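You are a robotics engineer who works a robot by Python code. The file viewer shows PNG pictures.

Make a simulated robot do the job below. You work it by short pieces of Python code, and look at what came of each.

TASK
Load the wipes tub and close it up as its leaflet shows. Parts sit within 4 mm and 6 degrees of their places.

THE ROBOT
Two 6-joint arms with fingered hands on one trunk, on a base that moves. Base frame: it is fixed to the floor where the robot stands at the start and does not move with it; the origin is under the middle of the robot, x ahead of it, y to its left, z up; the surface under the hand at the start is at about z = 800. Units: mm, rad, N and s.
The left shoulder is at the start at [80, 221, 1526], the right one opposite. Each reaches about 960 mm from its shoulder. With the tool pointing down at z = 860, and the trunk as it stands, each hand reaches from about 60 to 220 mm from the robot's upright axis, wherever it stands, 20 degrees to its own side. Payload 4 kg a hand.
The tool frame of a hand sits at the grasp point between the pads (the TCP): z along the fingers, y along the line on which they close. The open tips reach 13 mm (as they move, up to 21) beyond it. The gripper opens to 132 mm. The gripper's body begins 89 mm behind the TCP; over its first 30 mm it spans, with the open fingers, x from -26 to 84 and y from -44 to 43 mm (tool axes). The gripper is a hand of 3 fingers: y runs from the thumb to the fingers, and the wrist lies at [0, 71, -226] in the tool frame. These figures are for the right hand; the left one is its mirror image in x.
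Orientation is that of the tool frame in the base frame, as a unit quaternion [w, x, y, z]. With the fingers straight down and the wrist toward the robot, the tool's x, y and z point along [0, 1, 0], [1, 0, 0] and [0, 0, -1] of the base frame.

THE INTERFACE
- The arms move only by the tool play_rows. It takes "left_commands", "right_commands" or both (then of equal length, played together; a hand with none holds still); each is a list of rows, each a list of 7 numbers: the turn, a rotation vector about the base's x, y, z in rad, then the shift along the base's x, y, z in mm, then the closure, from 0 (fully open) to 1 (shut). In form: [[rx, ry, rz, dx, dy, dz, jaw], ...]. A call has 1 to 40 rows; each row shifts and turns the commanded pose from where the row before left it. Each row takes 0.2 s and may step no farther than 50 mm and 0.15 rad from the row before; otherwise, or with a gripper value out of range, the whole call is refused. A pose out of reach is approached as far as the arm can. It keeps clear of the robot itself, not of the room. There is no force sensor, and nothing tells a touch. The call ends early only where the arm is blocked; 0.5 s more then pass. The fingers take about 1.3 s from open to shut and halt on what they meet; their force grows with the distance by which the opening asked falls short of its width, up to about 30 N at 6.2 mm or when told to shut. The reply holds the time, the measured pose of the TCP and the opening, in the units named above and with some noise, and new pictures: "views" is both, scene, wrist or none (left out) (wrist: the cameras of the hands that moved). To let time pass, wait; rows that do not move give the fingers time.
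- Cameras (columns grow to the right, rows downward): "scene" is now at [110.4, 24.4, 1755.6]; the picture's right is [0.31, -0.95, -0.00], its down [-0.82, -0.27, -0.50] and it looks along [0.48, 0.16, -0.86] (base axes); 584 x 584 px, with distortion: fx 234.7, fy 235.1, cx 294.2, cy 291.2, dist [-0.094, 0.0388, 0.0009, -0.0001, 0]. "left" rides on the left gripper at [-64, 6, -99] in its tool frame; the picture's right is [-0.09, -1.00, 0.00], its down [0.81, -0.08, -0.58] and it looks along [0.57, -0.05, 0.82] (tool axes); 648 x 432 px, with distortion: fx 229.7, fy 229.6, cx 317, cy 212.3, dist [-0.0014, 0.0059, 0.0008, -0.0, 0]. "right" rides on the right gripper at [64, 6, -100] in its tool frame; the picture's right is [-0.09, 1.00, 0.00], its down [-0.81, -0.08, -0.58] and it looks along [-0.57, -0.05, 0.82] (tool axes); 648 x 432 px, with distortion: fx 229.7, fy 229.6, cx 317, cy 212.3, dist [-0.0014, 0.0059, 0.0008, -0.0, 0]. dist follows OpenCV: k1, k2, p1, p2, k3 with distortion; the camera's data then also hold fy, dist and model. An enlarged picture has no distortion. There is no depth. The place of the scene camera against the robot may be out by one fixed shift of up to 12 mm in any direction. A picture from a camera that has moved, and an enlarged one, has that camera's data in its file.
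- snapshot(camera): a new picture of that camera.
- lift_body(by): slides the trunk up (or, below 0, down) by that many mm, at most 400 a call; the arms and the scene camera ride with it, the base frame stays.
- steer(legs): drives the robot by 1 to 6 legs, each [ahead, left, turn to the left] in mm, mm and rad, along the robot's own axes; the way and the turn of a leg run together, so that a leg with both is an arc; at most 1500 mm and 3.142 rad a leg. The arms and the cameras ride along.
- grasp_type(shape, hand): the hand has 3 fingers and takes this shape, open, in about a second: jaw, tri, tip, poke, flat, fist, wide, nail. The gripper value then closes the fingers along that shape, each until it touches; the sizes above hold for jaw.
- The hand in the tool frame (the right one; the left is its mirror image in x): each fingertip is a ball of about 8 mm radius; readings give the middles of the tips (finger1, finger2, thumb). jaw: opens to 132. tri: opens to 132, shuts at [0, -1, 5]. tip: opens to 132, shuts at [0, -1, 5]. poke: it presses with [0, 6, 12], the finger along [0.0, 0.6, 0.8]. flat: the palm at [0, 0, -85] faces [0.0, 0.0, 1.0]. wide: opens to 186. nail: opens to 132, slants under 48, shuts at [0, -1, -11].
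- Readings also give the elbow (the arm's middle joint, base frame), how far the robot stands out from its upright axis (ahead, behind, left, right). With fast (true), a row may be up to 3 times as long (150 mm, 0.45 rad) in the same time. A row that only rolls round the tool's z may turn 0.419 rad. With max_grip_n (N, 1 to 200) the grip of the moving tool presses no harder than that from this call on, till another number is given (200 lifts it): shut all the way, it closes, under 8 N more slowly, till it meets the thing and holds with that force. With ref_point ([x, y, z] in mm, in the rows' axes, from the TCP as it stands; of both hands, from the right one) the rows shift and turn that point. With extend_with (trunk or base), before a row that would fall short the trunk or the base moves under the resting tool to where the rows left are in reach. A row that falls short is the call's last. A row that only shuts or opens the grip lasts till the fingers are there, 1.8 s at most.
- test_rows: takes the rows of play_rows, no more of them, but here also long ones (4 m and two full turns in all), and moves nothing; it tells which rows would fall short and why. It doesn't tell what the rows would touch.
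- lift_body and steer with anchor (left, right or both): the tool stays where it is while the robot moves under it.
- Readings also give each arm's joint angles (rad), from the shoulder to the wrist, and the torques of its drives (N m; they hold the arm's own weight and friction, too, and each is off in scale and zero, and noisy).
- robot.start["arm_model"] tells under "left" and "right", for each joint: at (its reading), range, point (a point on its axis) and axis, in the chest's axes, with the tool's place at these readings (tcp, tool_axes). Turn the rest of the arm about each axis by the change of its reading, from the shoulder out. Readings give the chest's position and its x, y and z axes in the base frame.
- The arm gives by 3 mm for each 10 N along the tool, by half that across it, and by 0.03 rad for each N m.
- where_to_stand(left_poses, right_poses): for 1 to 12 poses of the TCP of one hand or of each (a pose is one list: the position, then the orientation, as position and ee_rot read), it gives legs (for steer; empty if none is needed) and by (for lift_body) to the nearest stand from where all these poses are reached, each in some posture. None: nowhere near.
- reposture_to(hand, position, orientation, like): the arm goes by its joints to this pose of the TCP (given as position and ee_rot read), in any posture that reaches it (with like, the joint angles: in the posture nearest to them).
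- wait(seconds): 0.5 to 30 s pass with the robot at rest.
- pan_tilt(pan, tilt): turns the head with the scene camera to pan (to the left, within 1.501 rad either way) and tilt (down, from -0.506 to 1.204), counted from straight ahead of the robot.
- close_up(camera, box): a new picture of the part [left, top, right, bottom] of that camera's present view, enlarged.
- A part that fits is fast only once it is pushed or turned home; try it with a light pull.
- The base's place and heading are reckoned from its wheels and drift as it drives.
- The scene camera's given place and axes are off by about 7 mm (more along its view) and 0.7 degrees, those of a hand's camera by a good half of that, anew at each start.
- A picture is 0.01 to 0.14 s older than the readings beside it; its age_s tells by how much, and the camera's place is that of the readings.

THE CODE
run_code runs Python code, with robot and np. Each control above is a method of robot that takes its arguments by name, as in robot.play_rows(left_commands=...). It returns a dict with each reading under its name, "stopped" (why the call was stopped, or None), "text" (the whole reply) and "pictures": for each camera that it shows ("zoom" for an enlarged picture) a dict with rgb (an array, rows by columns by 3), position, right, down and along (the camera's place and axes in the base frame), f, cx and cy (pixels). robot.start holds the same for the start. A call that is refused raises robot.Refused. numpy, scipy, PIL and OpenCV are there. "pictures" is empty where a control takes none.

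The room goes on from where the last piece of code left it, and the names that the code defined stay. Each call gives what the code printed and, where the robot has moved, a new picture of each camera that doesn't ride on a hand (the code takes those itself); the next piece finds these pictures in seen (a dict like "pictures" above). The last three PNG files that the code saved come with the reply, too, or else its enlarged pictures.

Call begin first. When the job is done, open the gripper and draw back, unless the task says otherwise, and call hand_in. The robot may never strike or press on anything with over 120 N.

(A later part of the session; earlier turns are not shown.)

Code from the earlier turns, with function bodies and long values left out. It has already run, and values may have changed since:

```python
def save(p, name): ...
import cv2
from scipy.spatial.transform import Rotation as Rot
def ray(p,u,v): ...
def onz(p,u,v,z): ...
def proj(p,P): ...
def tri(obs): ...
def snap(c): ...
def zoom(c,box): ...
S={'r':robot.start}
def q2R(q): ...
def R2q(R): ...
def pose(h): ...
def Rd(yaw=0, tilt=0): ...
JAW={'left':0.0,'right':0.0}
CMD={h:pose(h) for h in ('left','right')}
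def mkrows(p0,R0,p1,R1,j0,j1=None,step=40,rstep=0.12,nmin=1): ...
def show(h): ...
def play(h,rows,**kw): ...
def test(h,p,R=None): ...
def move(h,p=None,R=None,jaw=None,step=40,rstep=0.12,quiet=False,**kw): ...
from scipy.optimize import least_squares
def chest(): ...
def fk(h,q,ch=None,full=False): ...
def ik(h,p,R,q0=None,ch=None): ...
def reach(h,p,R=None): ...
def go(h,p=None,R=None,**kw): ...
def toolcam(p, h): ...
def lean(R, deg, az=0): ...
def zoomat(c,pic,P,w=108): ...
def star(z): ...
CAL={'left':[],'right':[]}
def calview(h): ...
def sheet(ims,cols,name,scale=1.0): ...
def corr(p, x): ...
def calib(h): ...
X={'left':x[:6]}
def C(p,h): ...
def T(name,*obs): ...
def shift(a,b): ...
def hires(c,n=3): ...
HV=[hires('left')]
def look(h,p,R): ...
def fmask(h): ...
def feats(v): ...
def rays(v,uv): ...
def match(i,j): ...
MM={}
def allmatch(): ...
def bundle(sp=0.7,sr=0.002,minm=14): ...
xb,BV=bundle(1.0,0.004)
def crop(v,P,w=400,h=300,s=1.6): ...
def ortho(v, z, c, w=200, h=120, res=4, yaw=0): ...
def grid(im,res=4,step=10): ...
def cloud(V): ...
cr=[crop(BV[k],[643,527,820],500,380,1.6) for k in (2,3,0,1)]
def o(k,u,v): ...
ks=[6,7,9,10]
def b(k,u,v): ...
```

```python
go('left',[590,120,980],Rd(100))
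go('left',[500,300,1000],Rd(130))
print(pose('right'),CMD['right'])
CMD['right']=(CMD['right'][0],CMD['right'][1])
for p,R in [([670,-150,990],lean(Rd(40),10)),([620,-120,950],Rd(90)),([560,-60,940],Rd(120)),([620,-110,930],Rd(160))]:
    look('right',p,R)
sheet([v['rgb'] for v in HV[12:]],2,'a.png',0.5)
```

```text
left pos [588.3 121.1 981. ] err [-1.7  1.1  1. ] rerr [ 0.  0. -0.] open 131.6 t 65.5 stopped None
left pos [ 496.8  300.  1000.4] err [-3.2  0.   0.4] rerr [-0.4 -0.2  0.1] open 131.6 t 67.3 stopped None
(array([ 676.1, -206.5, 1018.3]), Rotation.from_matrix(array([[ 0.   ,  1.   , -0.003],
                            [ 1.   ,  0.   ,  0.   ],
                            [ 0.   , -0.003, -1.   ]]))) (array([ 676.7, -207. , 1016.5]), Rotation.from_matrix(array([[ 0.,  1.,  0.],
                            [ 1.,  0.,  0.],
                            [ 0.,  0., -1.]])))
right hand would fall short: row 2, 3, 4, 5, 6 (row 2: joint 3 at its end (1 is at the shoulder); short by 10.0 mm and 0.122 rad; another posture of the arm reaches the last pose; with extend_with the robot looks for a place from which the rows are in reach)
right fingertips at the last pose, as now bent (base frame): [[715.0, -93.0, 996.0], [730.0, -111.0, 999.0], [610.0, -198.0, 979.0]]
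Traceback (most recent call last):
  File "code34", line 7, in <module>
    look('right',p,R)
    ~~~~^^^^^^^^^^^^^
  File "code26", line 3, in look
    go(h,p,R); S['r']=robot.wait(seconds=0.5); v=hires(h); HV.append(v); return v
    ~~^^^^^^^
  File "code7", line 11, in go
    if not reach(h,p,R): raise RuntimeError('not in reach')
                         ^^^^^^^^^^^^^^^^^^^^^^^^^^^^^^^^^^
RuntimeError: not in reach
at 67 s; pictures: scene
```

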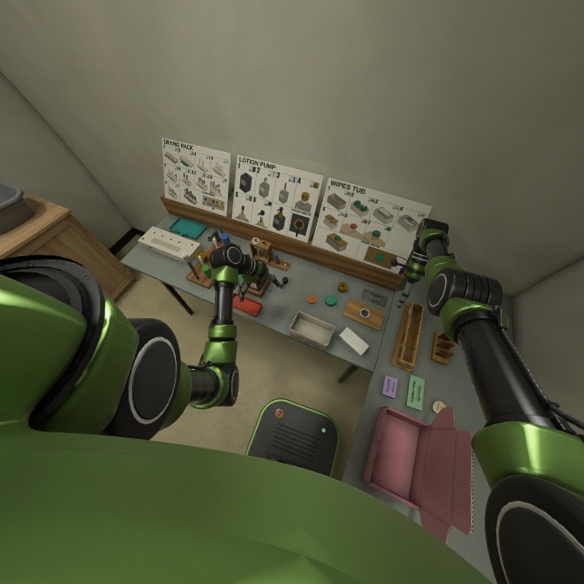

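```python
for p,R in [([640,-200,990],lean(Rd(0),8)),([630,-200,970],lean(Rd(0),10)),([650,-200,1000],lean(Rd(0),15)),([620,-200,960],lean(Rd(0),5))]:
    print(p,reach('right',p,R), ik('right',np.array(p,float),R))
```

```text
right hand would fall short: row 1, 2 (row 1: joint 5 at its end (1 is at the shoulder); short by 22.0 mm and 0.07 rad; the last pose is in reach with the trunk moved by 50.0 mm; with extend_with the robot looks for a place from which the rows are in reach)
right fingertips at the last pose, as now bent (base frame): [[710.0, -188.0, 998.0], [710.0, -212.0, 998.0], [562.0, -200.0, 978.0]]
[640, -200, 990] False (array([-0.034,  0.857,  0.   ,  0.522,  0.02 , -2.007,  0.038]), 27.74748458624197)
right hand would fall short: row 1, 2 (row 1: joint 5 at its end (1 is at the shoulder); short by 32.0 mm and 0.087 rad; the last pose is in reach with the trunk moved by 50.0 mm; with extend_with the robot looks for a place from which the rows are in reach)
right fingertips at the last pose, as now bent (base frame): [[700.0, -188.0, 981.0], [700.0, -212.0, 981.0], [553.0, -200.0, 956.0]]
[630, -200, 970] False (array([-0.035,  0.653,  0.   ,  0.843,  0.02 , -2.007,  0.041]), 24.155106883785436)
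right hand would fall short: row 1, 2, 3 (row 1: joint 5 at its end (1 is at the shoulder); short by 10.0 mm and 0.087 rad; the last pose is in reach with the trunk moved by 50.0 mm; with extend_with the robot looks for a place from which the rows are in reach)
right fingertips at the last pose, as now bent (base frame): [[719.0, -188.0, 1017.0], [719.0, -212.0, 1017.0], [575.0, -200.0, 979.0]]
[650, -200, 1000] False (array([-0.035,  0.582,  0.   ,  1.055,  0.017, -2.007,  0.042]), 27.373013389382294)
right hand would fall short: row 1, 2, 3 (row 1: joint 3 at its end (1 is at the shoulder); short by 18.0 mm and 0.017 rad; the last pose is in reach with the trunk moved by 50.0 mm; with extend_with the robot looks for a place from which the rows are in reach)
right fingertips at the last pose, as now bent (base frame): [[690.0, -188.0, 964.0], [690.0, -212.0, 964.0], [542.0, -200.0, 952.0]]
[620, -200, 960] False (array([-0.034,  0.791,  0.   ,  0.557,  0.022, -2.007,  0.038]), 20.992498395975463)
at 67 s; pictures: scene
```

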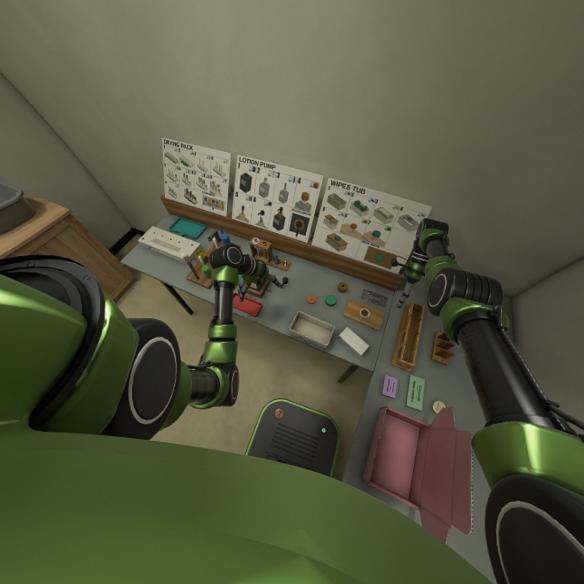

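```python
def jpath(h,p,R,q0guess=None):
    q0=np.array(S['r'][h+'_joint angles']); q1,e=ik(h,np.array(p,float),R,q0guess if q0guess is not None else q0)
    assert e<1,('ik',e,q1)
    pa,Ra=CMD[h]; f0=fk(h,q0); dp=pa-f0[0]; dR=(Ra*Rot.from_matrix(f0[1]).inv()).as_rotvec()
    for n in range(2,80):
        W=[]
        for s in np.linspace(0,1,n+1):
            pp,RR=fk(h,q0+(q1-q0)*s); W.append((pp+dp*(1-s),Rot.from_rotvec(dR*(1-s))*Rot.from_matrix(RR)))
        W[-1]=(np.array(p,float),R)
        rows=[[*map(float,(W[i+1][1]*W[i][1].inv()).as_rotvec()),*map(float,W[i+1][0]-W[i][0]),JAW[h]] for i in range(n)]
        A=np.array(rows)
        if np.linalg.norm(A[:,:3],axis=1).max()<0.125 and np.linalg.norm(A[:,3:6],axis=1).max()<40: break
    return rows,np.array([w[0] for w in W]),q1
def jgo(h,p,R,zmin=900,xmax=760,q=None):
    rows,W,q1=jpath(h,p,R,q)
    print('path box',W.min(0),W.max(0),len(rows))
    assert W[:,2].min()>=zmin and W[:,0].max()<=xmax
    t=robot.test_rows(**{h+'_commands':rows[:40]})
    assert 'every row is in reach' in t['text'],t['text']
    ok=play(h,rows); assert ok; CMD[h]=(np.array(p,float),R); show(h)
rows,W,q1=jpath('right',[620,-120,950],Rd(90)); print(W,q1)
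print(robot.test_rows(right_commands=rows)['text'])
```

```text
[[ 676.7   -207.    1016.5  ]
 [ 680.321 -196.921 1006.893]
 [ 682.436 -186.817  998.124]
 [ 683.025 -176.856  990.135]
 [ 682.096 -167.213  982.876]
 [ 679.69  -158.062  976.312]
 [ 675.877 -149.578  970.421]
 [ 670.749 -141.92   965.199]
 [ 664.425 -135.237  960.661]
 [ 657.041 -129.656  956.839]
 [ 648.748 -125.28   953.785]
 [ 639.703 -122.187  951.568]
 [ 630.067 -120.422  950.274]
 [ 620.    -120.     950.   ]] [-0.306  0.549  0.     0.988 -0.671 -1.739 -1.313]
every row is in reach
right fingertips at the last pose, as now bent (base frame): [[604.0, -46.0, 948.0], [628.0, -46.0, 948.0], [616.0, -195.0, 949.0]]
at 67 s; pictures: scene
```

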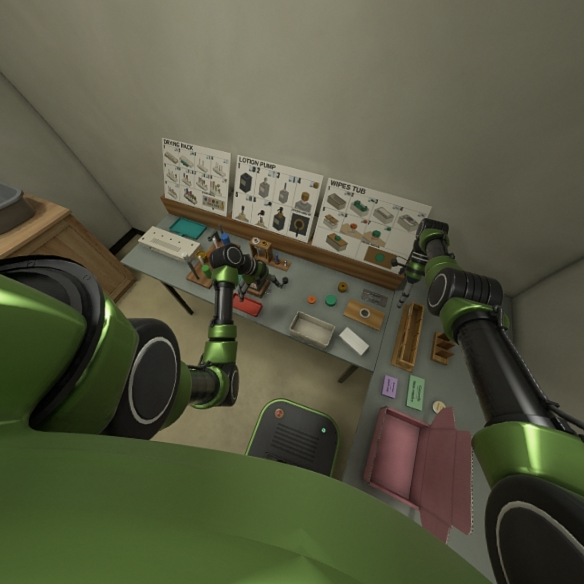

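```python
jgo('right',[620,-120,950],Rd(90))
S['r']=robot.wait(seconds=0.5); HV.append(hires('right'))
for p,R in [([670,-150,950],Rd(110)),([560,-60,940],Rd(120)),([620,-110,930],Rd(160)),([530,-100,950],Rd(175)),([560,0,950],Rd(175)),([520,30,950],Rd(130))]:
    look('right',p,R)
sheet([v['rgb'] for v in HV[12:]],3,'a.png',1/3)
```

```text
path box [ 620. -207.  950.] [ 683.025 -120.    1016.5  ] 13
right pos [ 616.4 -118.9  951.8] err [-3.6  1.1  1.8] rerr [0.  0.2 0. ] open 131.8 t 70.6 stopped None
right pos [ 666.  -150.8  952.6] err [-4.  -0.8  2.6] rerr [-0.2 -0.2  0. ] open 131.8 t 73.0 stopped None
right pos [554.9 -60.  943.4] err [-5.1  0.   3.4] rerr [-0.3  0.1 -0.1] open 131.8 t 74.9 stopped None
right pos [ 616.9 -111.   931.5] err [-3.1 -1.   1.5] rerr [-0.2  0.  -0. ] open 131.8 t 77.2 stopped None
right pos [526.9 -97.3 950.6] err [-3.1  2.7  0.6] rerr [ 0.  0. -0.] open 131.8 t 78.8 stopped None
right pos [558.   -0.6 952.4] err [-2.  -0.6  2.4] rerr [-0.2  0.1  0.1] open 131.8 t 80.5 stopped None
right pos [516.9  32.3 952.3] err [-3.1  2.3  2.3] rerr [-0.2 -0.3 -0.2] open 131.8 t 83.0 stopped None
at 83 s; pictures: scene, a.png
```

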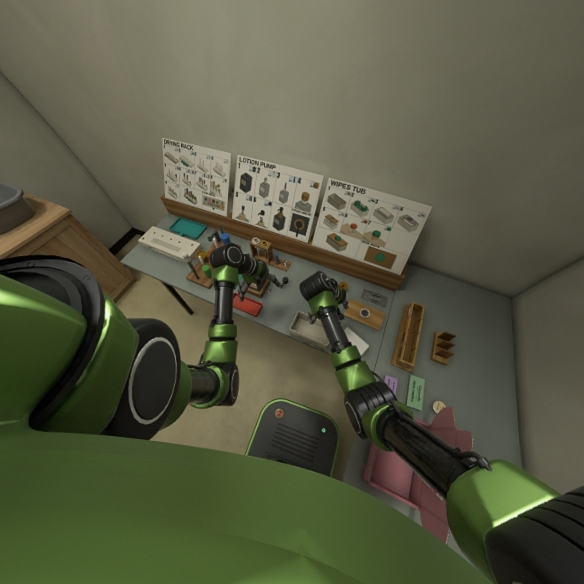

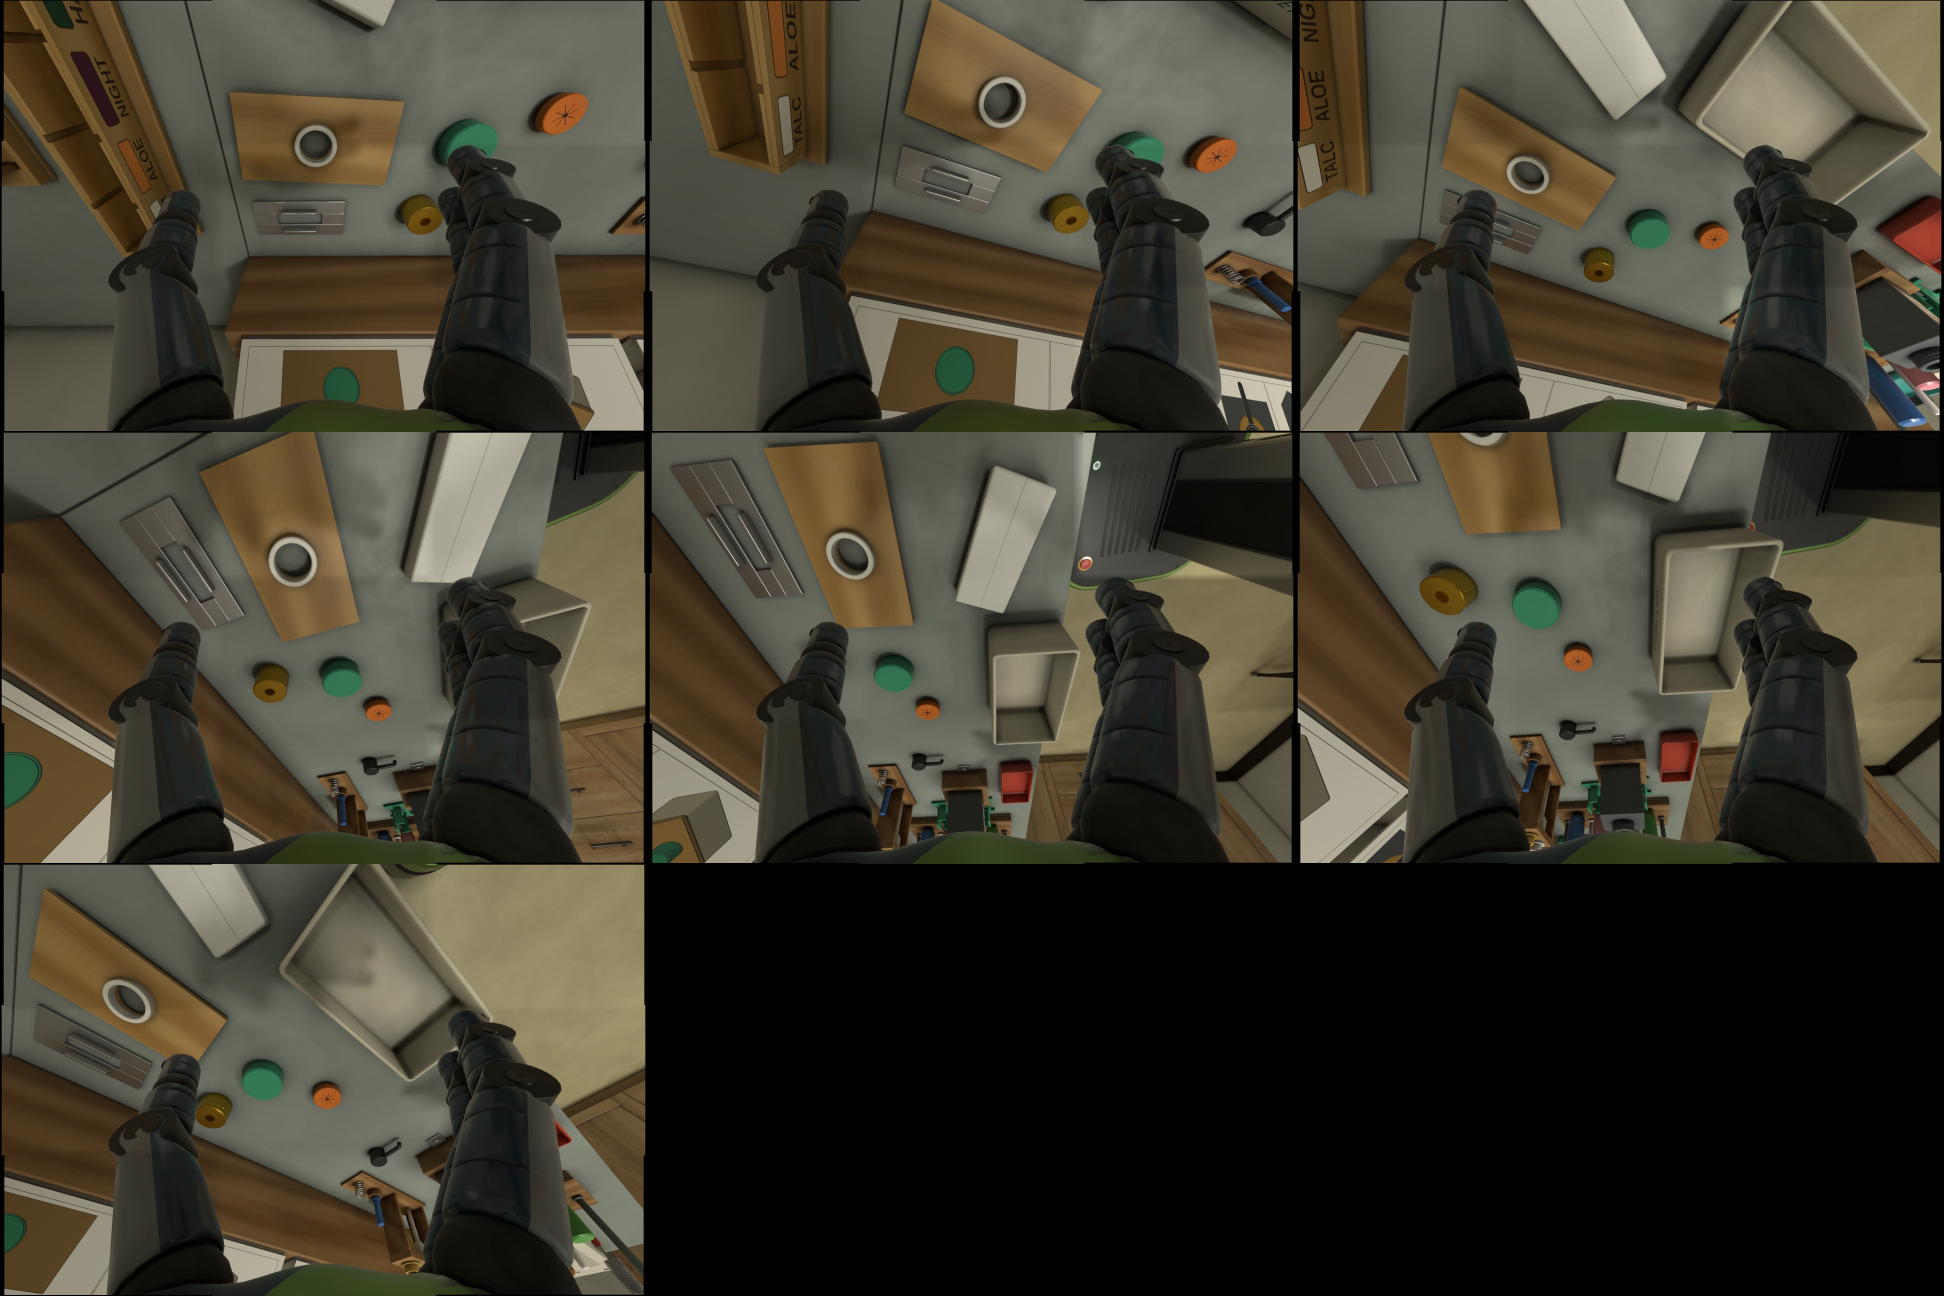

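```python
allmatch()
Mx=np.zeros((len(HV),len(HV)),int)
for (i,j),m in MM.items(): Mx[i,j]=len(m)
print(Mx[:,12:])
xb,BV=bundle(1.0,0.003,minm=16)
marks={'noz':[626.9,122.5,817],'l1':[603.3,-33.3,813],'l2':[693.6,-44.8,813],'l3':[583.7,-198,813],'l4':[673,-209,813]}
ims=[];CR={}
for k in range(6,len(HV)):
    for n,P in marks.items():
        c=crop(BV[k],P,70,70,2); CR[k,n]=c; im=c['rgb'].copy(); cv2.drawMarker(im,(70,70),(255,0,0),cv2.MARKER_CROSS,7,1); cv2.putText(im,str(k),(2,12),0,.4,(255,255,0)); ims.append(im)
sheet(ims,10,'a.png')
```

```text
[[  0   0   0   0   7   0   0]
 [ 10   6  12   0   8   7   0]
 [  8  18  11   0   8   7   0]
 [  7   7  22   0   7   0   0]
 [ 11  11  36   0   0   9   0]
 [ 10   0  16   0   9   0  10]
 [  0   7   7   0   0   6   0]
 [  0   6  11   7   7   8   7]
 [ 13   0  11   6   7   7   8]
 [ 23  17  10   0   0   8   0]
 [  8   0   0   8   9  11   0]
 [  0   0   8  12  18  30  10]
 [  0  37  30  16  11  10  10]
 [  0   0  16  27   8  12  10]
 [  0   0   0   8  11  11  16]
 [  0   0   0   0  57  41  17]
 [  0   0   0   0   0 101  20]
 [  0   0   0   0   0   0  29]
 [  0   0   0   0   0   0   0]]
median px 0.14270616396494903 n 3121 inl 0.9596283242550464
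left [ 0.034  0.017 -0.027] [ 2.489 -3.126 -1.026] f 0.000416652942460913 sd [0.074 0.077 0.088] [0.563 1.166 1.675] 0.000783382326616213
right [-0.479  0.307 -0.176] [-0.203  0.767  0.312] f 0.0059720089230961 sd [0.096 0.103 0.101] [0.621 1.27  1.689] 0.0021666165390278156
[[-0.07 -0.03  0.11  0.25 -0.4  -0.32]
 [ 0.    0.11  0.04  0.59  0.52 -1.22]
 [ 0.04 -0.15  0.   -0.76 -1.06  0.97]
 [ 0.02 -0.12  0.07  0.62 -0.2  -0.56]
 [-0.02 -0.05 -0.02  0.6   0.13  1.02]
 [-0.05  0.08 -0.02 -1.63  0.77  0.02]
 [-0.08 -0.04 -0.03  0.11 -0.23  0.72]
 [ 0.1  -0.03 -0.08  0.42  1.    0.54]
 [ 0.04  0.05 -0.03  0.28 -0.16 -0.92]
 [-0.03  0.13 -0.06  0.49  0.01 -0.13]
 [-0.03  0.13 -0.06 -0.34 -0.98  0.43]
 [ 0.09 -0.08  0.08 -0.36  0.25 -0.66]
 [ 0.24 -0.14  0.09  1.5   0.43 -1.14]
 [ 0.09  0.14  0.16 -0.92  0.33  0.54]
 [-0.14  0.15 -0.08 -0.11 -0.62 -0.1 ]
 [-0.09 -0.05 -0.18 -1.15 -0.36 -0.23]
 [-0.   -0.01 -0.02  0.56  0.52  0.05]
 [ 0.01 -0.04 -0.04  0.49  0.99  1.28]
 [-0.19  0.    0.04 -0.4  -1.19 -0.37]]
at 83 s; pictures: a.png
```

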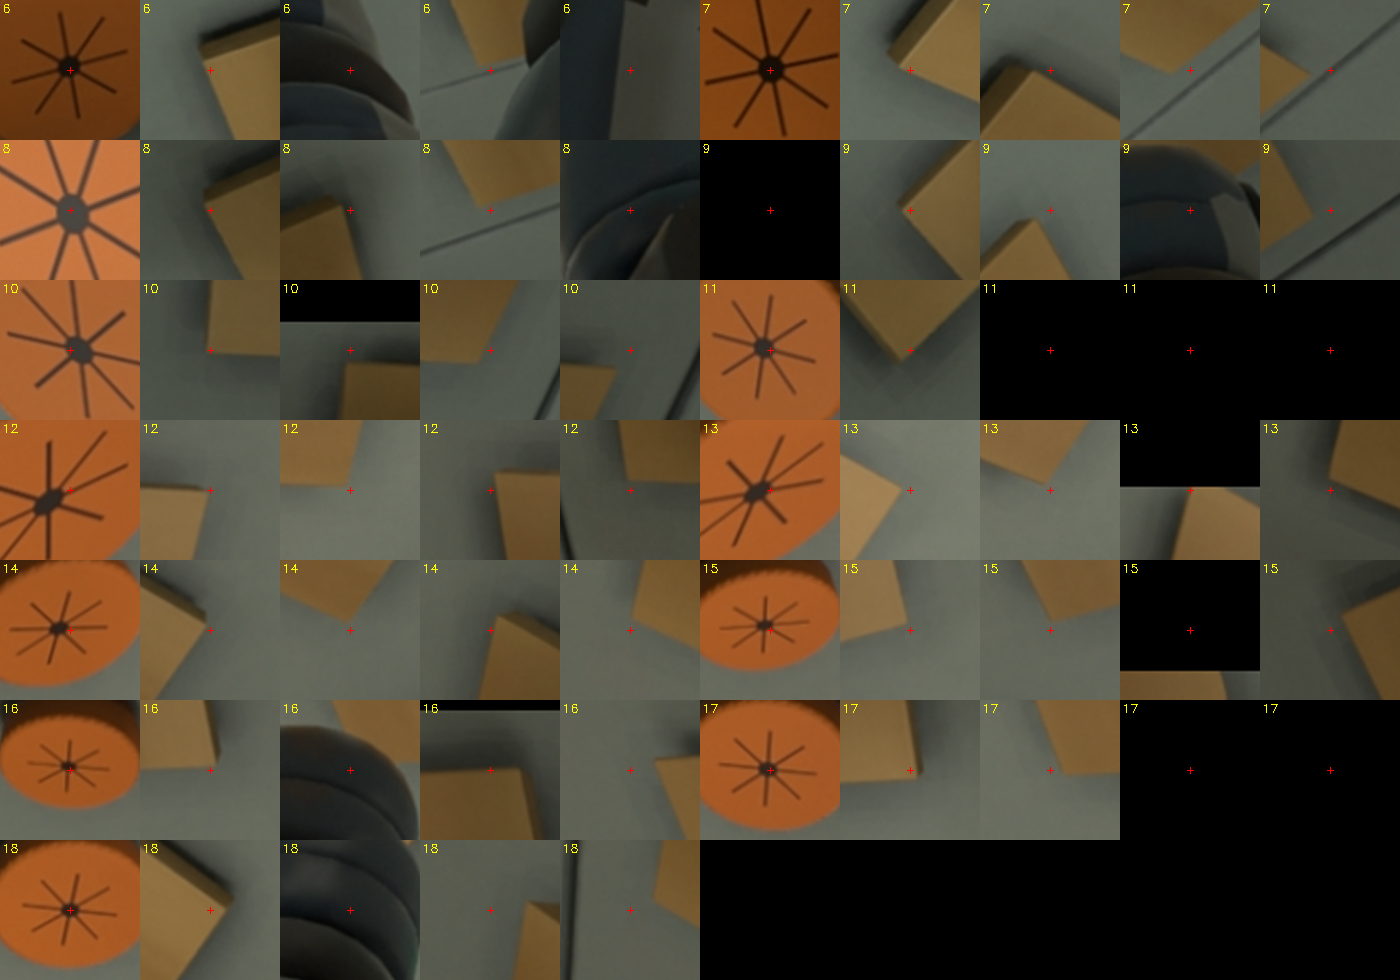

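```python
picks={'noz':{6:(69,67),7:(771,68),8:(73,214),10:(80,350),11:(764,347),12:(48,502),13:(757,492),14:(59,628),15:(765,625),16:(68,766),17:(768,769),18:(70,910)},
'l1':{6:(200,52),7:(893,64),8:(204,204),9:(902,210),10:(207,353),11:(902,361),12:(207,490),13:(902,488),14:(206,622),15:(907,624),16:(215,766),17:(916,778),18:(229,906)},
'l2':{7:(1034,71),8:(341,205),9:(1033,220),10:(346,363),12:(348,485),13:(1046,484),14:(348,624),15:(1053,622),17:(1062,774)},
'l3':{6:(481,68),7:(1172,75),8:(483,209),10:(480,363),12:(495,474),14:(497,618),16:(520,769),18:(526,902)},
'l4':{7:(1311,76),9:(1313,217),10:(617,368),12:(628,481),13:(1329,480),14:(632,621),15:(1342,615),16:(655,759),18:(654,902)}}
TIE=[]
for j,(n,d) in enumerate(picks.items()):
    for k,(u,v) in d.items():
        c=CR[k,n]; TIE.append((j,k,(u%140-c['cx'])/2+BV[k]['cx'],(v%140-c['cy'])/2+BV[k]['cy']))
def bundle2(x0,sp=0.9,sr=0.002,minm=16):
    pairs=[(i,j,np.array(m)) for (i,j),m in MM.items() if len(m)>=minm]
    hands=['left','right']; n=len(HV); N=14+6*n
    def views(x):
        out=[]
        for k,v in enumerate(HV):
            hi=hands.index(v['h']); q=corr(v,x[6*hi:6*hi+6]+x[14+6*k:20+6*k]); q['f']=v['f']*(1+x[12+hi]); out.append(q)
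        return out
    def f(x,split=False):
        V=views(x); res=[]; P=x[N:].reshape(-1,3)
        for i,j,m in pairs:
            ra,rb=rays(V[i],V[i]['kp'][m[:,0]]),rays(V[j],V[j]['kp'][m[:,1]]); t=V[j]['position']-V[i]['position']; t/=np.linalg.norm(t)
            na=np.cross(ra,t); nb=np.cross(rb,t)
            res.append((na*rb).sum(1)/np.sqrt((na**2).sum(1)+(nb**2).sum(1))*689/0.6)
        res=np.concatenate(res); rob=np.sign(res)*np.sqrt(np.log1p(res**2))
        tie=np.concatenate([proj(V[k],P[j])[0]-(u,v) for j,k,u,v in TIE])/0.6
        st=[]
        for d in CAL['left']:
            q=corr(d['z'],x[:6]); st+=list((proj(q,P[0])[0]-d['s'])/q['f']*np.linalg.norm(P[0]-q['position'])/1.1)
        pri=np.r_[x[:3]/.007,x[3:6]/3,x[6:9]/.007,x[9:12]/3,x[12:14]/0.002,(x[14:N].reshape(-1,6)/np.r_[[sr]*3,[sp]*3]).ravel()]
        if split: return res*.6,tie*.6,np.array(st)*1.1
        return np.r_[rob,tie,st,pri]
    x=np.r_[x0[:N],np.array(list(marks.values()),float).ravel()]
    sc=np.r_[[.002]*3,[1]*3,[.002]*3,[1]*3,.002,.002,np.tile(np.r_[[.002]*3,[1]*3],n),np.ones(15)]
    s=least_squares(f,x,x_scale=sc,max_nfev=40); x=s.x
    r,t,st=f(x,True); sd=np.sqrt(np.diag(np.linalg.inv(s.jac.T@s.jac)))
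    print('median px',np.median(np.abs(r)),'tie rms',t.std(),'star',st.round(1))
    for hi in (0,1): print(hands[hi],np.degrees(x[6*hi:6*hi+3]),x[6*hi+3:6*hi+6],'f',x[12+hi],'sd',np.degrees(sd[6*hi:6*hi+3]),sd[6*hi+3:6*hi+6],sd[12+hi])
    e=x[14:N].reshape(-1,6); print(np.c_[np.degrees(e[:,:3]),e[:,3:]].round(2)); print(x[N:].reshape(-1,3))
    return x,views(x)
xb2,BV=bundle2(xb)
X['left']=xb2[:6].copy(); X['right']=xb2[6:12].copy()
```

```text
median px 0.14695208683885222 tie rms 0.6258860758890249 star [-0.6  0.2 -0.1  0.2  0.4 -0.7 -1.2  1.4  0.7  0.  -1.1 -0.7  0.8  0.8  0.7 -0.4  0.   0.3 -0.5  0.1]
left [ 0.045 -0.06  -0.013] [ 2.68  -2.903 -1.882] f 0.0005921126316969733 sd [0.049 0.057 0.068] [0.323 0.867 1.203] 0.0006660852219099182
right [-0.32   0.425 -0.191] [-0.476  1.052 -0.33 ] f 0.0016124471234075035 sd [0.064 0.071 0.078] [0.513 0.932 1.303] 0.0013605151454609045
[[-0.09  0.02  0.08 -0.11 -0.31 -0.03]
 [ 0.    0.15  0.01  0.28  0.67 -1.01]
 [ 0.05 -0.1  -0.01 -0.99 -1.11  1.16]
 [ 0.04 -0.06  0.07  0.49 -0.24 -0.39]
 [-0.01  0.01 -0.03  0.29 -0.04  1.18]
 [ 0.03  0.02  0.01 -0.65  1.17 -0.33]
 [-0.02 -0.07 -0.02  0.27 -0.04  0.25]
 [ 0.08 -0.08 -0.06  0.29  0.68  0.19]
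 [ 0.06  0.02  0.01  0.38 -0.46 -1.05]
 [-0.    0.07 -0.03  0.4  -0.1  -0.41]
 [-0.07  0.03 -0.02 -0.21 -1.19  0.12]
 [-0.02  0.02  0.01  0.41 -0.1  -0.28]
 [ 0.03  0.    0.05 -0.09 -0.56 -1.51]
 [-0.04 -0.05  0.14 -0.71 -0.01  0.61]
 [ 0.01  0.02 -0.02  1.45 -0.15 -0.54]
 [-0.03  0.04 -0.14 -1.36  0.    0.37]
 [ 0.03  0.07 -0.04  0.36  0.83  0.33]
 [-0.01  0.02 -0.04  0.84  0.62  1.61]
 [-0.01 -0.08  0.05 -0.52 -0.64 -0.91]]
[[ 627.12   122.852  815.395]
 [ 602.491  -32.719  809.107]
 [ 693.222  -44.69   810.081]
 [ 580.705 -198.665  810.871]
 [ 671.3   -210.606  810.505]]
at 83 s; pictures: none, as the robot has not moved
```

```python
sheet([grid(ortho(BV[k],862,(473,77),200,110,4,84.5)) for k in (6,9,10,16,17,18)],2,'a.png')
ims=[]
for k in (9,17):
    v=C(HV[k],HV[k]['h']); h=v['h']; p,R=v['pose']; im=v['rgb'].copy()
    for t in S['r'][h+'_fingertips']:
        P=p+R.apply(t); u=proj(v,P)[0]; dist=np.linalg.norm(P-v['position'])
        d=(P-v['position'])/dist; e1=np.cross(d,[0,0,1]);e1/=np.linalg.norm(e1);e2=np.cross(d,e1)
        th=np.linspace(0,6.29,40); cv2.polylines(im,[proj(v,P+8*(np.outer(np.cos(th),e1)+np.outer(np.sin(th),e2))).round().astype(np.int32)],True,(255,255,0),1)
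    ims.append(im[380:900,300:1640])
sheet(ims,1,'b.png')
```

```text
at 83 s; pictures: a.png, b.png
```

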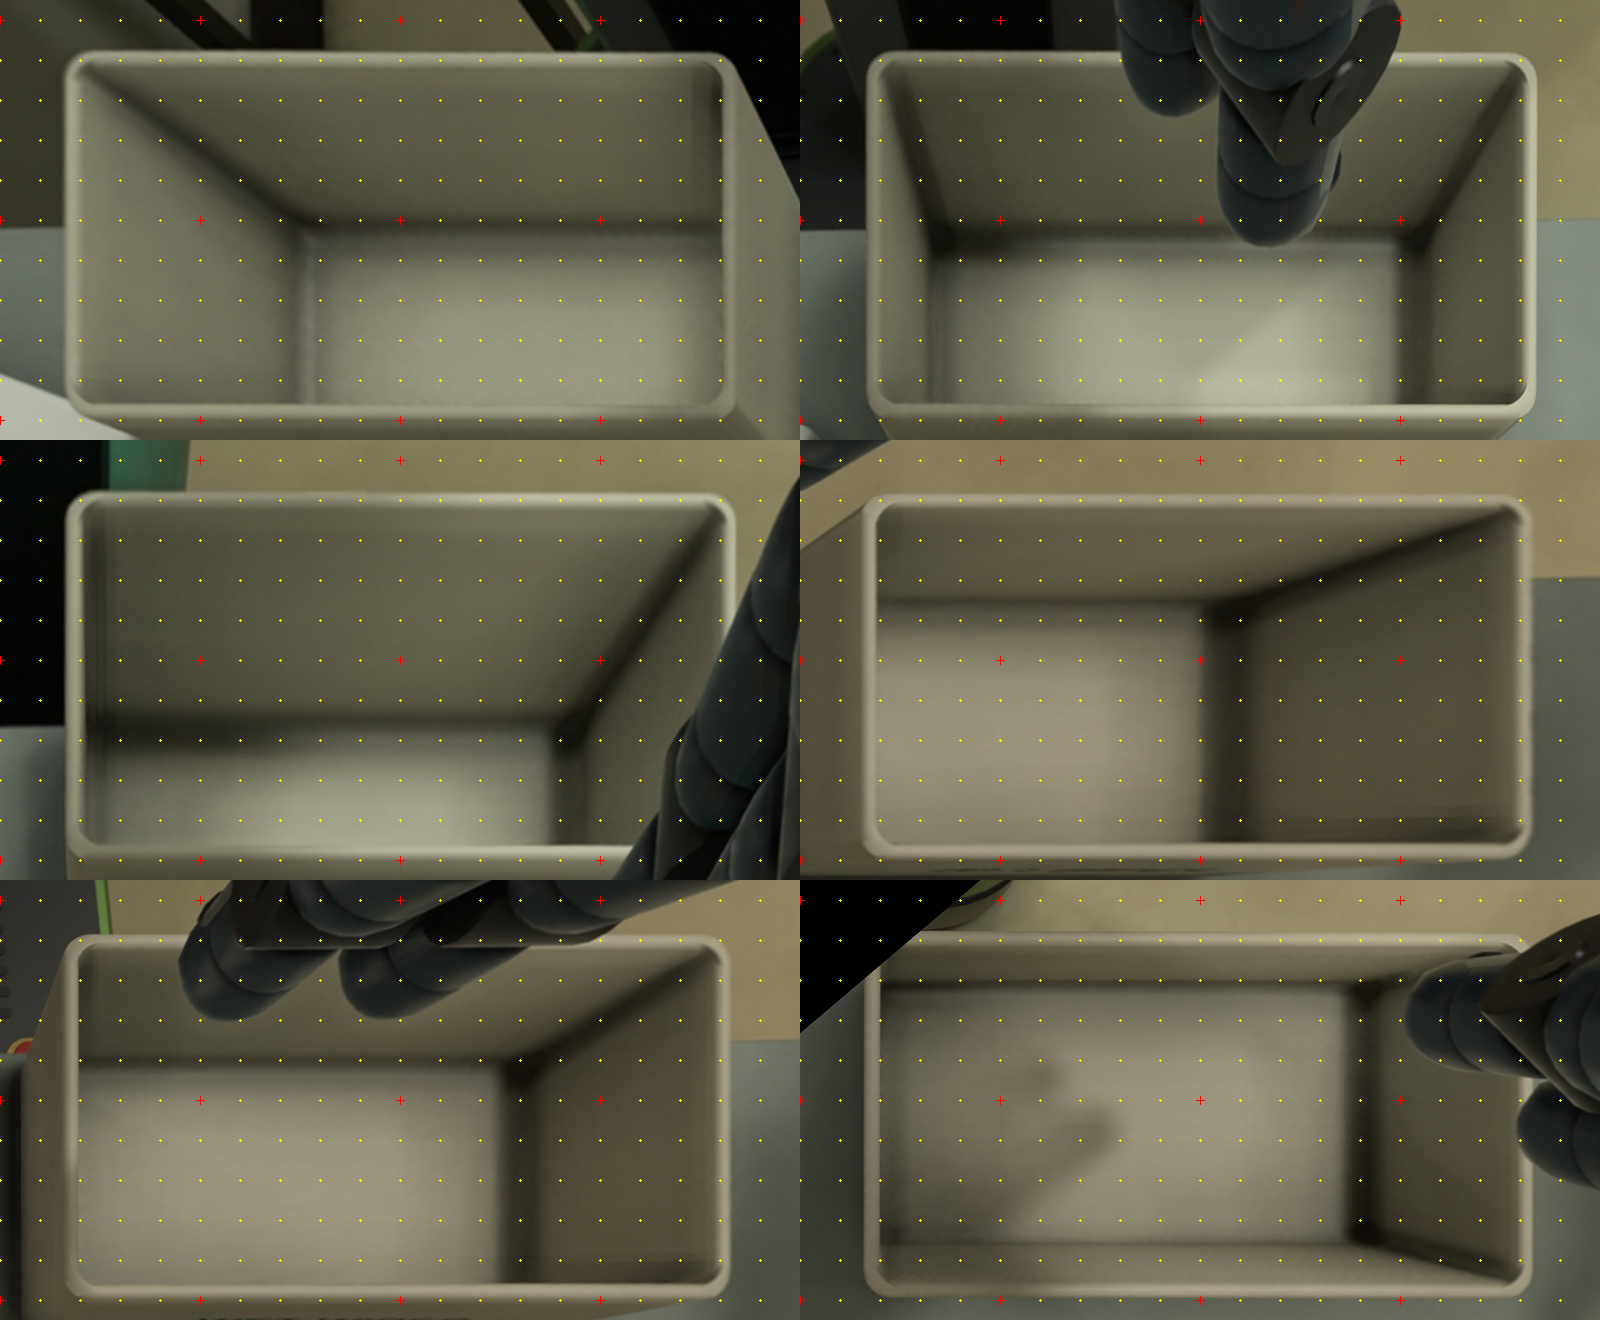

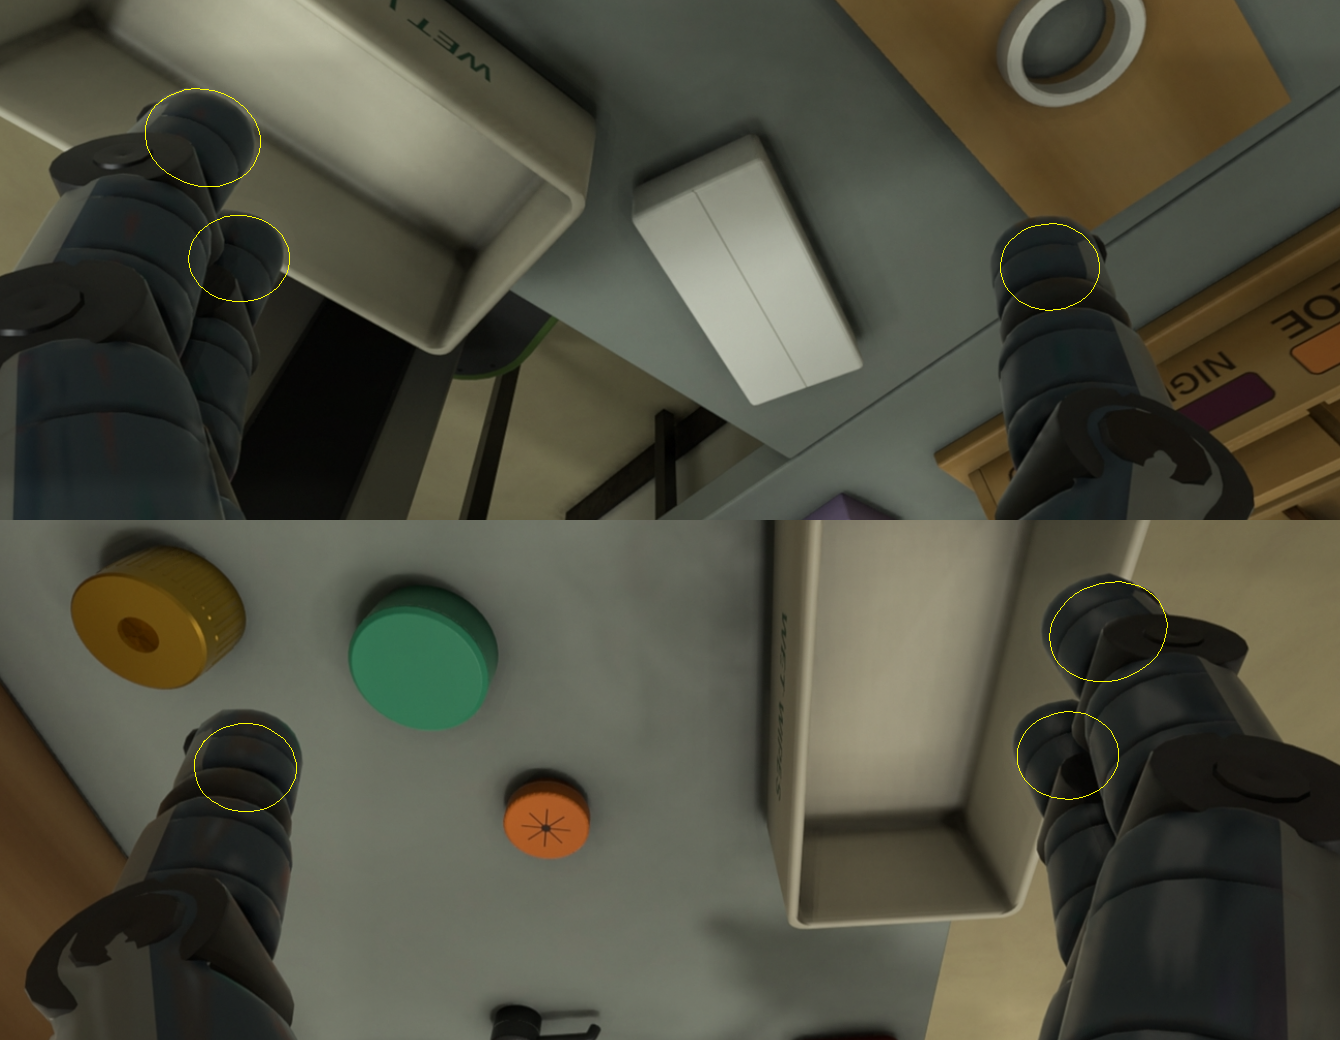

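```python
def rel(h,dp=(0,0,0),rv=(0,0,0),jaw=None,step=40,rstep=0.12,quiet=True,**kw):
    p0,R0=CMD[h]; 
    ok=move(h,p0+np.array(dp,float),Rot.from_rotvec(rv)*R0,jaw=jaw,step=step,rstep=rstep,quiet=True,**kw)
    if not quiet: st(h)
    if not ok: raise RuntimeError('stopped')
def yawof(R):
    y=R.apply([0,1,0]); return np.degrees(np.arctan2(y[1],y[0]))
def st(h):
    p,R=pose(h); r=S['r']; print(h,p,'yaw %.2f'%yawof(R),'z-axis',R.apply([0,0,1])[:2].round(4),'off',(p-CMD[h][0]).round(1),'open',r[h+'_opening'],'t',r['clock'])
def to(h,p,R,n=2,tol=0.6,step=40):
    p=np.array(p,float)
    for i in range(n+1):
        pm,Rm=pose(h); dp=p-pm; rv=(R*Rm.inv()).as_rotvec()
        if np.linalg.norm(dp)<tol and np.linalg.norm(rv)<0.005: break
        if np.linalg.norm(rv)<0.004: rv=np.zeros(3)
        if i==0 and not reach(h,CMD[h][0]+dp,Rot.from_rotvec(rv)*CMD[h][1]): raise RuntimeError('reach')
        rel(h,dp,rv,step=step)
    st(h)
def grip(h,opening=None,jaw=None,**kw):
    j=float(np.clip(1-opening/131.8,0,1)) if jaw is None else jaw
    ok=play(h,[[0,0,0,0,0,0,j]],**kw); JAW[h]=j
    print('jaw %.3f'%j,'open',S['r'][h+'_opening'],S['r'][h+'_fingertips'])
go('right',[520,-130,960],Rd(175))
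TUB=np.array([476.8,76.4]); TY=84.4
go('left',[480,120,960],Rd(TY))
to('left',[*TUB,920],Rd(TY))
grip('left',95)
z=zoom('scene',[260,255,370,365]); save(z,'a.png')
save(snap('right'),'b.png'); save(snap('left'),'c.png')
```

```text
right pos [ 516.5 -128.5  962.8] err [-3.5  1.5  2.8] rerr [ 0.2 -0.   0.1] open 131.8 t 85.5 stopped None
left pos [478.5 122.1 959.9] err [-1.5  2.1 -0.1] rerr [ 0.2 -0.  -0. ] open 131.6 t 87.7 stopped None
left [475.7  74.7 919.3] yaw 84.50 z-axis [-0.002  0.004] off [-2.1 -0.2  1.6] open 131.6 t 90.0
jaw 0.279 open 93.8 [[-12.3, 55.0, 4.3], [11.7, 55.4, 4.8], [0.1, -56.2, 4.4]]
at 91 s; pictures: scene, a.png, b.png, c.png
```

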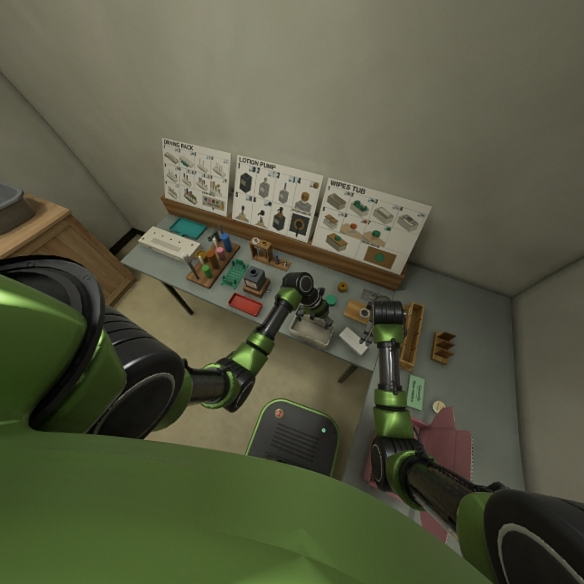

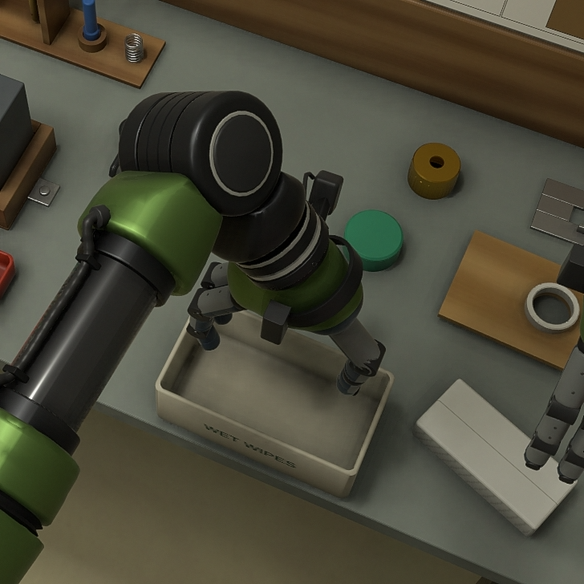

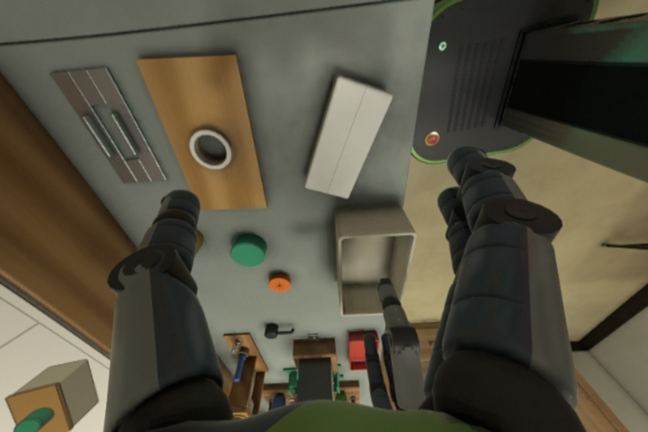

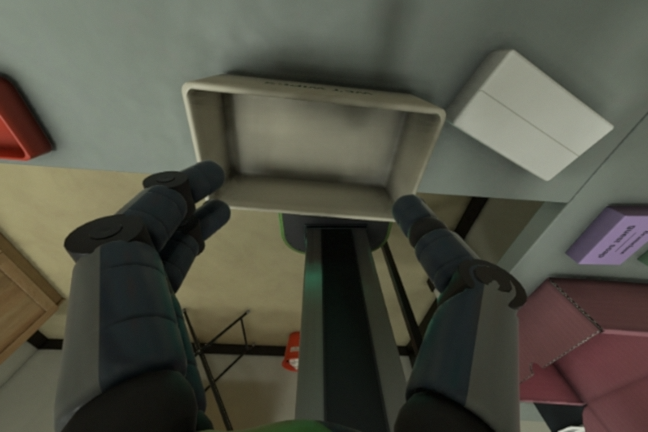

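```python
def profile(h,v,x0=0,res=5):
    p,R=pose(h)
    a=np.arange(-100*res,100*res)/res; b=np.arange(-70*res,20*res)/res
    A,B=np.meshgrid(a,b); sgn=-1 if h=='left' else 1
    Xs=np.where(A>0,sgn*12,0)
    P=p+R.apply(np.stack([Xs,A,B],-1).reshape(-1,3))
    uv=proj(v,P).reshape(A.shape+(2,)).astype(np.float32)
    im=cv2.remap(v['rgb'],uv[...,0],uv[...,1],cv2.INTER_CUBIC); im=(255*(im/255.)**0.6).astype(np.uint8)
    for y in range(-100,100,10):
        for z in range(-70,20,10):
            big=(y%50==0 and z%50==0); cv2.drawMarker(im,((y+100)*res,(z+70)*res),(255,0,0) if big else (255,255,0),cv2.MARKER_CROSS,9 if big else 3,1)
    for t in S['r'][h+'_fingertips']: cv2.circle(im,(int((t[1]+100)*res),int((t[2]+70)*res)),8*res,(0,255,255),1)
    return im
ims=[]
for op in (95,120,132,55):
    grip('left',op); ims.append(profile('left',C(hires('left'),'left')))
sheet(ims,2,'a.png')
```

```text
jaw 0.279 open 94.1 [[-12.3, 55.0, 4.3], [11.7, 55.4, 4.8], [-0.3, -56.8, 3.5]]
jaw 0.090 open 120.1 [[-11.9, 68.1, 4.9], [12.2, 68.4, 4.9], [-0.4, -70.4, 4.1]]
jaw 0.000 open 131.6 [[-12.2, 73.7, 5.0], [12.2, 74.0, 5.6], [-1.0, -75.0, 4.2]]
jaw 0.583 open 54.6 [[-11.4, 35.2, 5.5], [12.1, 35.7, 4.9], [-0.1, -35.5, 4.2]]
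at 95 s; pictures: scene, a.png
```

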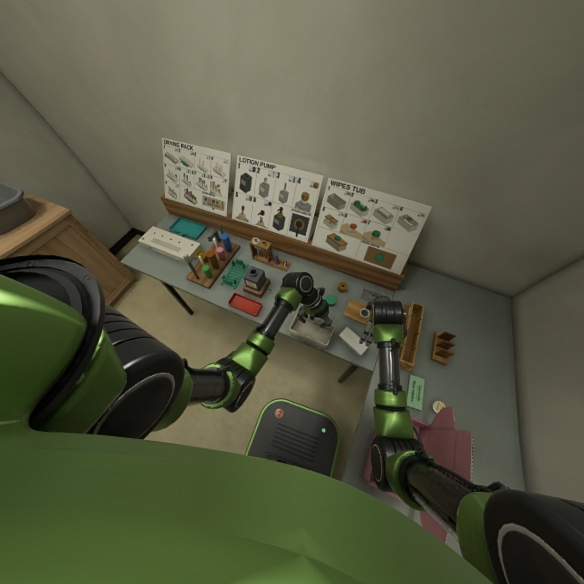

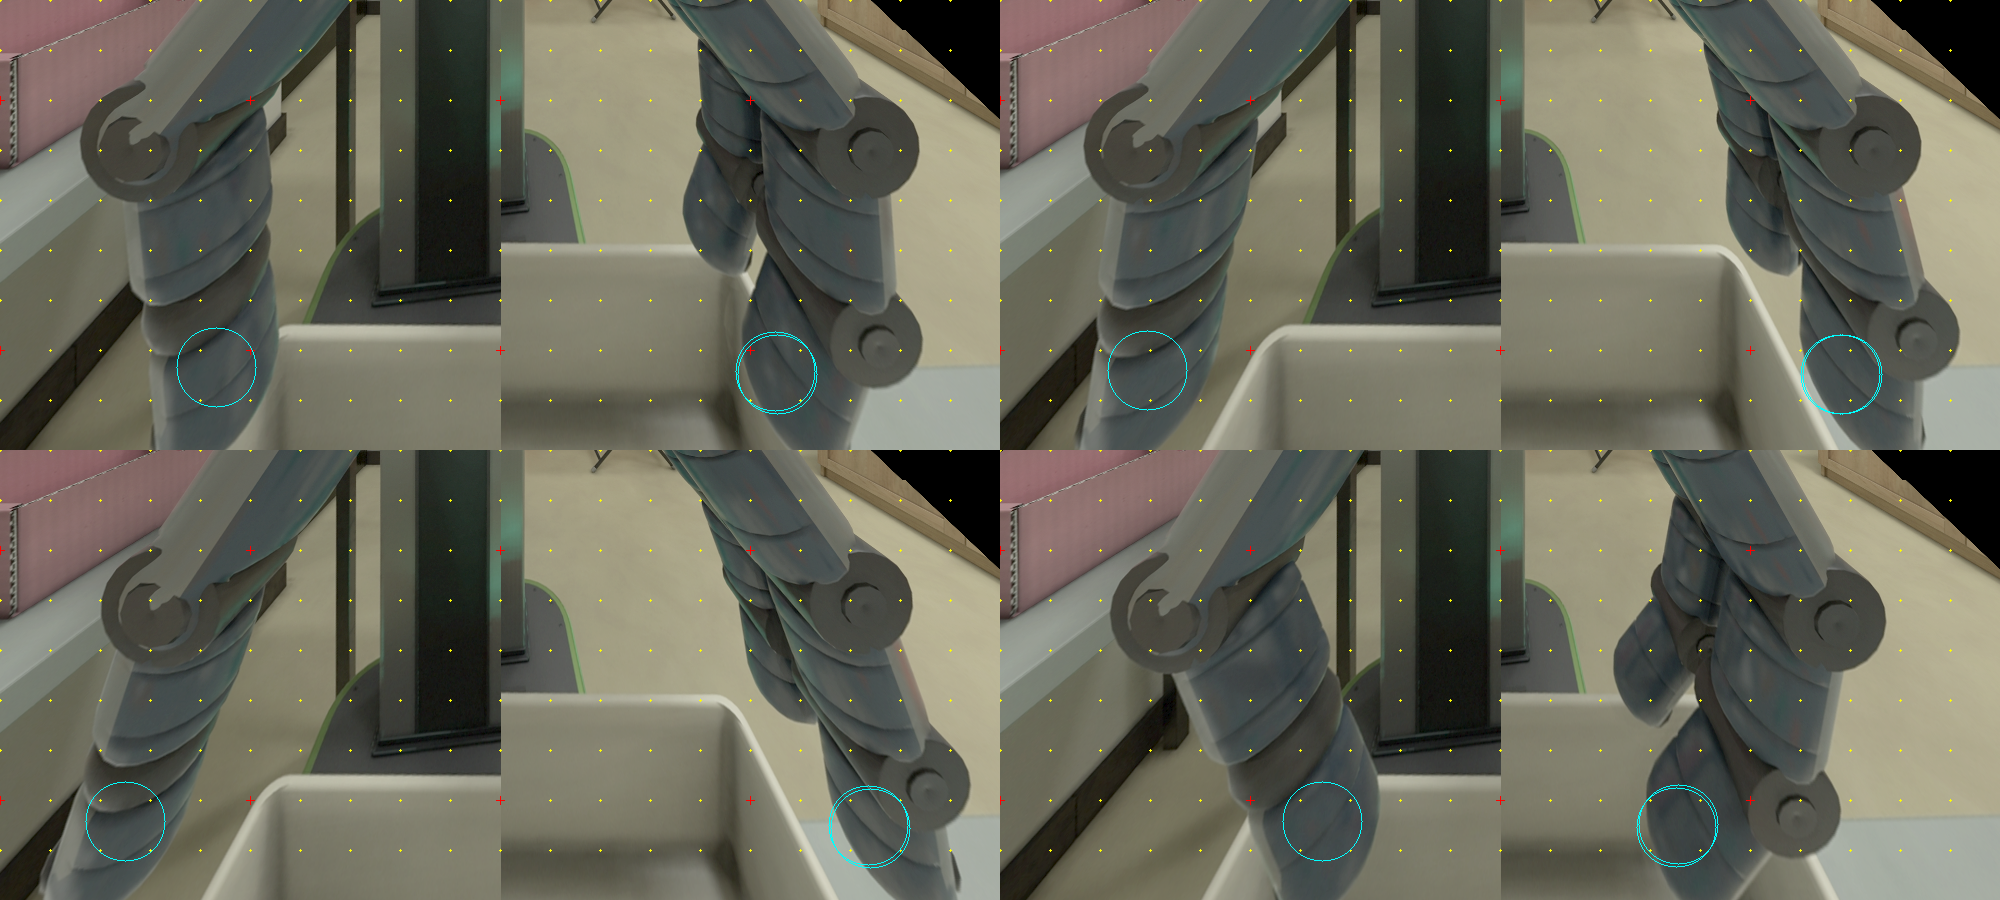

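```python
v0=C(CAL['left'][0]['pic'],'left')
oc=np.array([onz(v0,*c,862) for c in [(246,143),(431,174),(485,60),(247,6)]]); print('first place',oc.mean(0))
grip('left',112)
rel('left',[1,1.5,-70],step=12,quiet=False)
grip('left',jaw=0.0); st('left')
save(snap('left'),'a.png')
rel('left',[0,0,6],step=3,quiet=False)
print(S['r']['left_fingertips'])
save(snap('left'),'b.png'); save(zoomat('right',snap('right'),[477,76,830],160),'c.png')
```

```text
first place [522.782 159.021 862.   ]
jaw 0.150 open 111.1 [[-12.0, 63.2, 5.1], [11.6, 63.1, 5.5], [-0.1, -65.4, 3.8]]
left [477.4  76.2 848. ] yaw 84.50 z-axis [-0.002  0.004] off [-1.4 -0.2  0.3] open 111.2 t 97.8
jaw 0.000 open 131.8 [[-12.1, 72.1, 6.3], [11.8, 71.8, 6.5], [-0.3, -72.5, 5.9]]
left [477.2  76.6 848.4] yaw 84.50 z-axis [0.    0.002] off [-1.6  0.2  0.7] open 131.8 t 99.0
left [477.   77.  853.5] yaw 84.50 z-axis [-0.002  0.004] off [-1.8  0.6 -0.2] open 129.9 t 100.1
[[-11.9, 70.5, 5.7], [11.8, 71.4, 5.9], [0.0, -72.7, 5.0]]
at 100 s; pictures: scene, a.png, b.png, c.png
```

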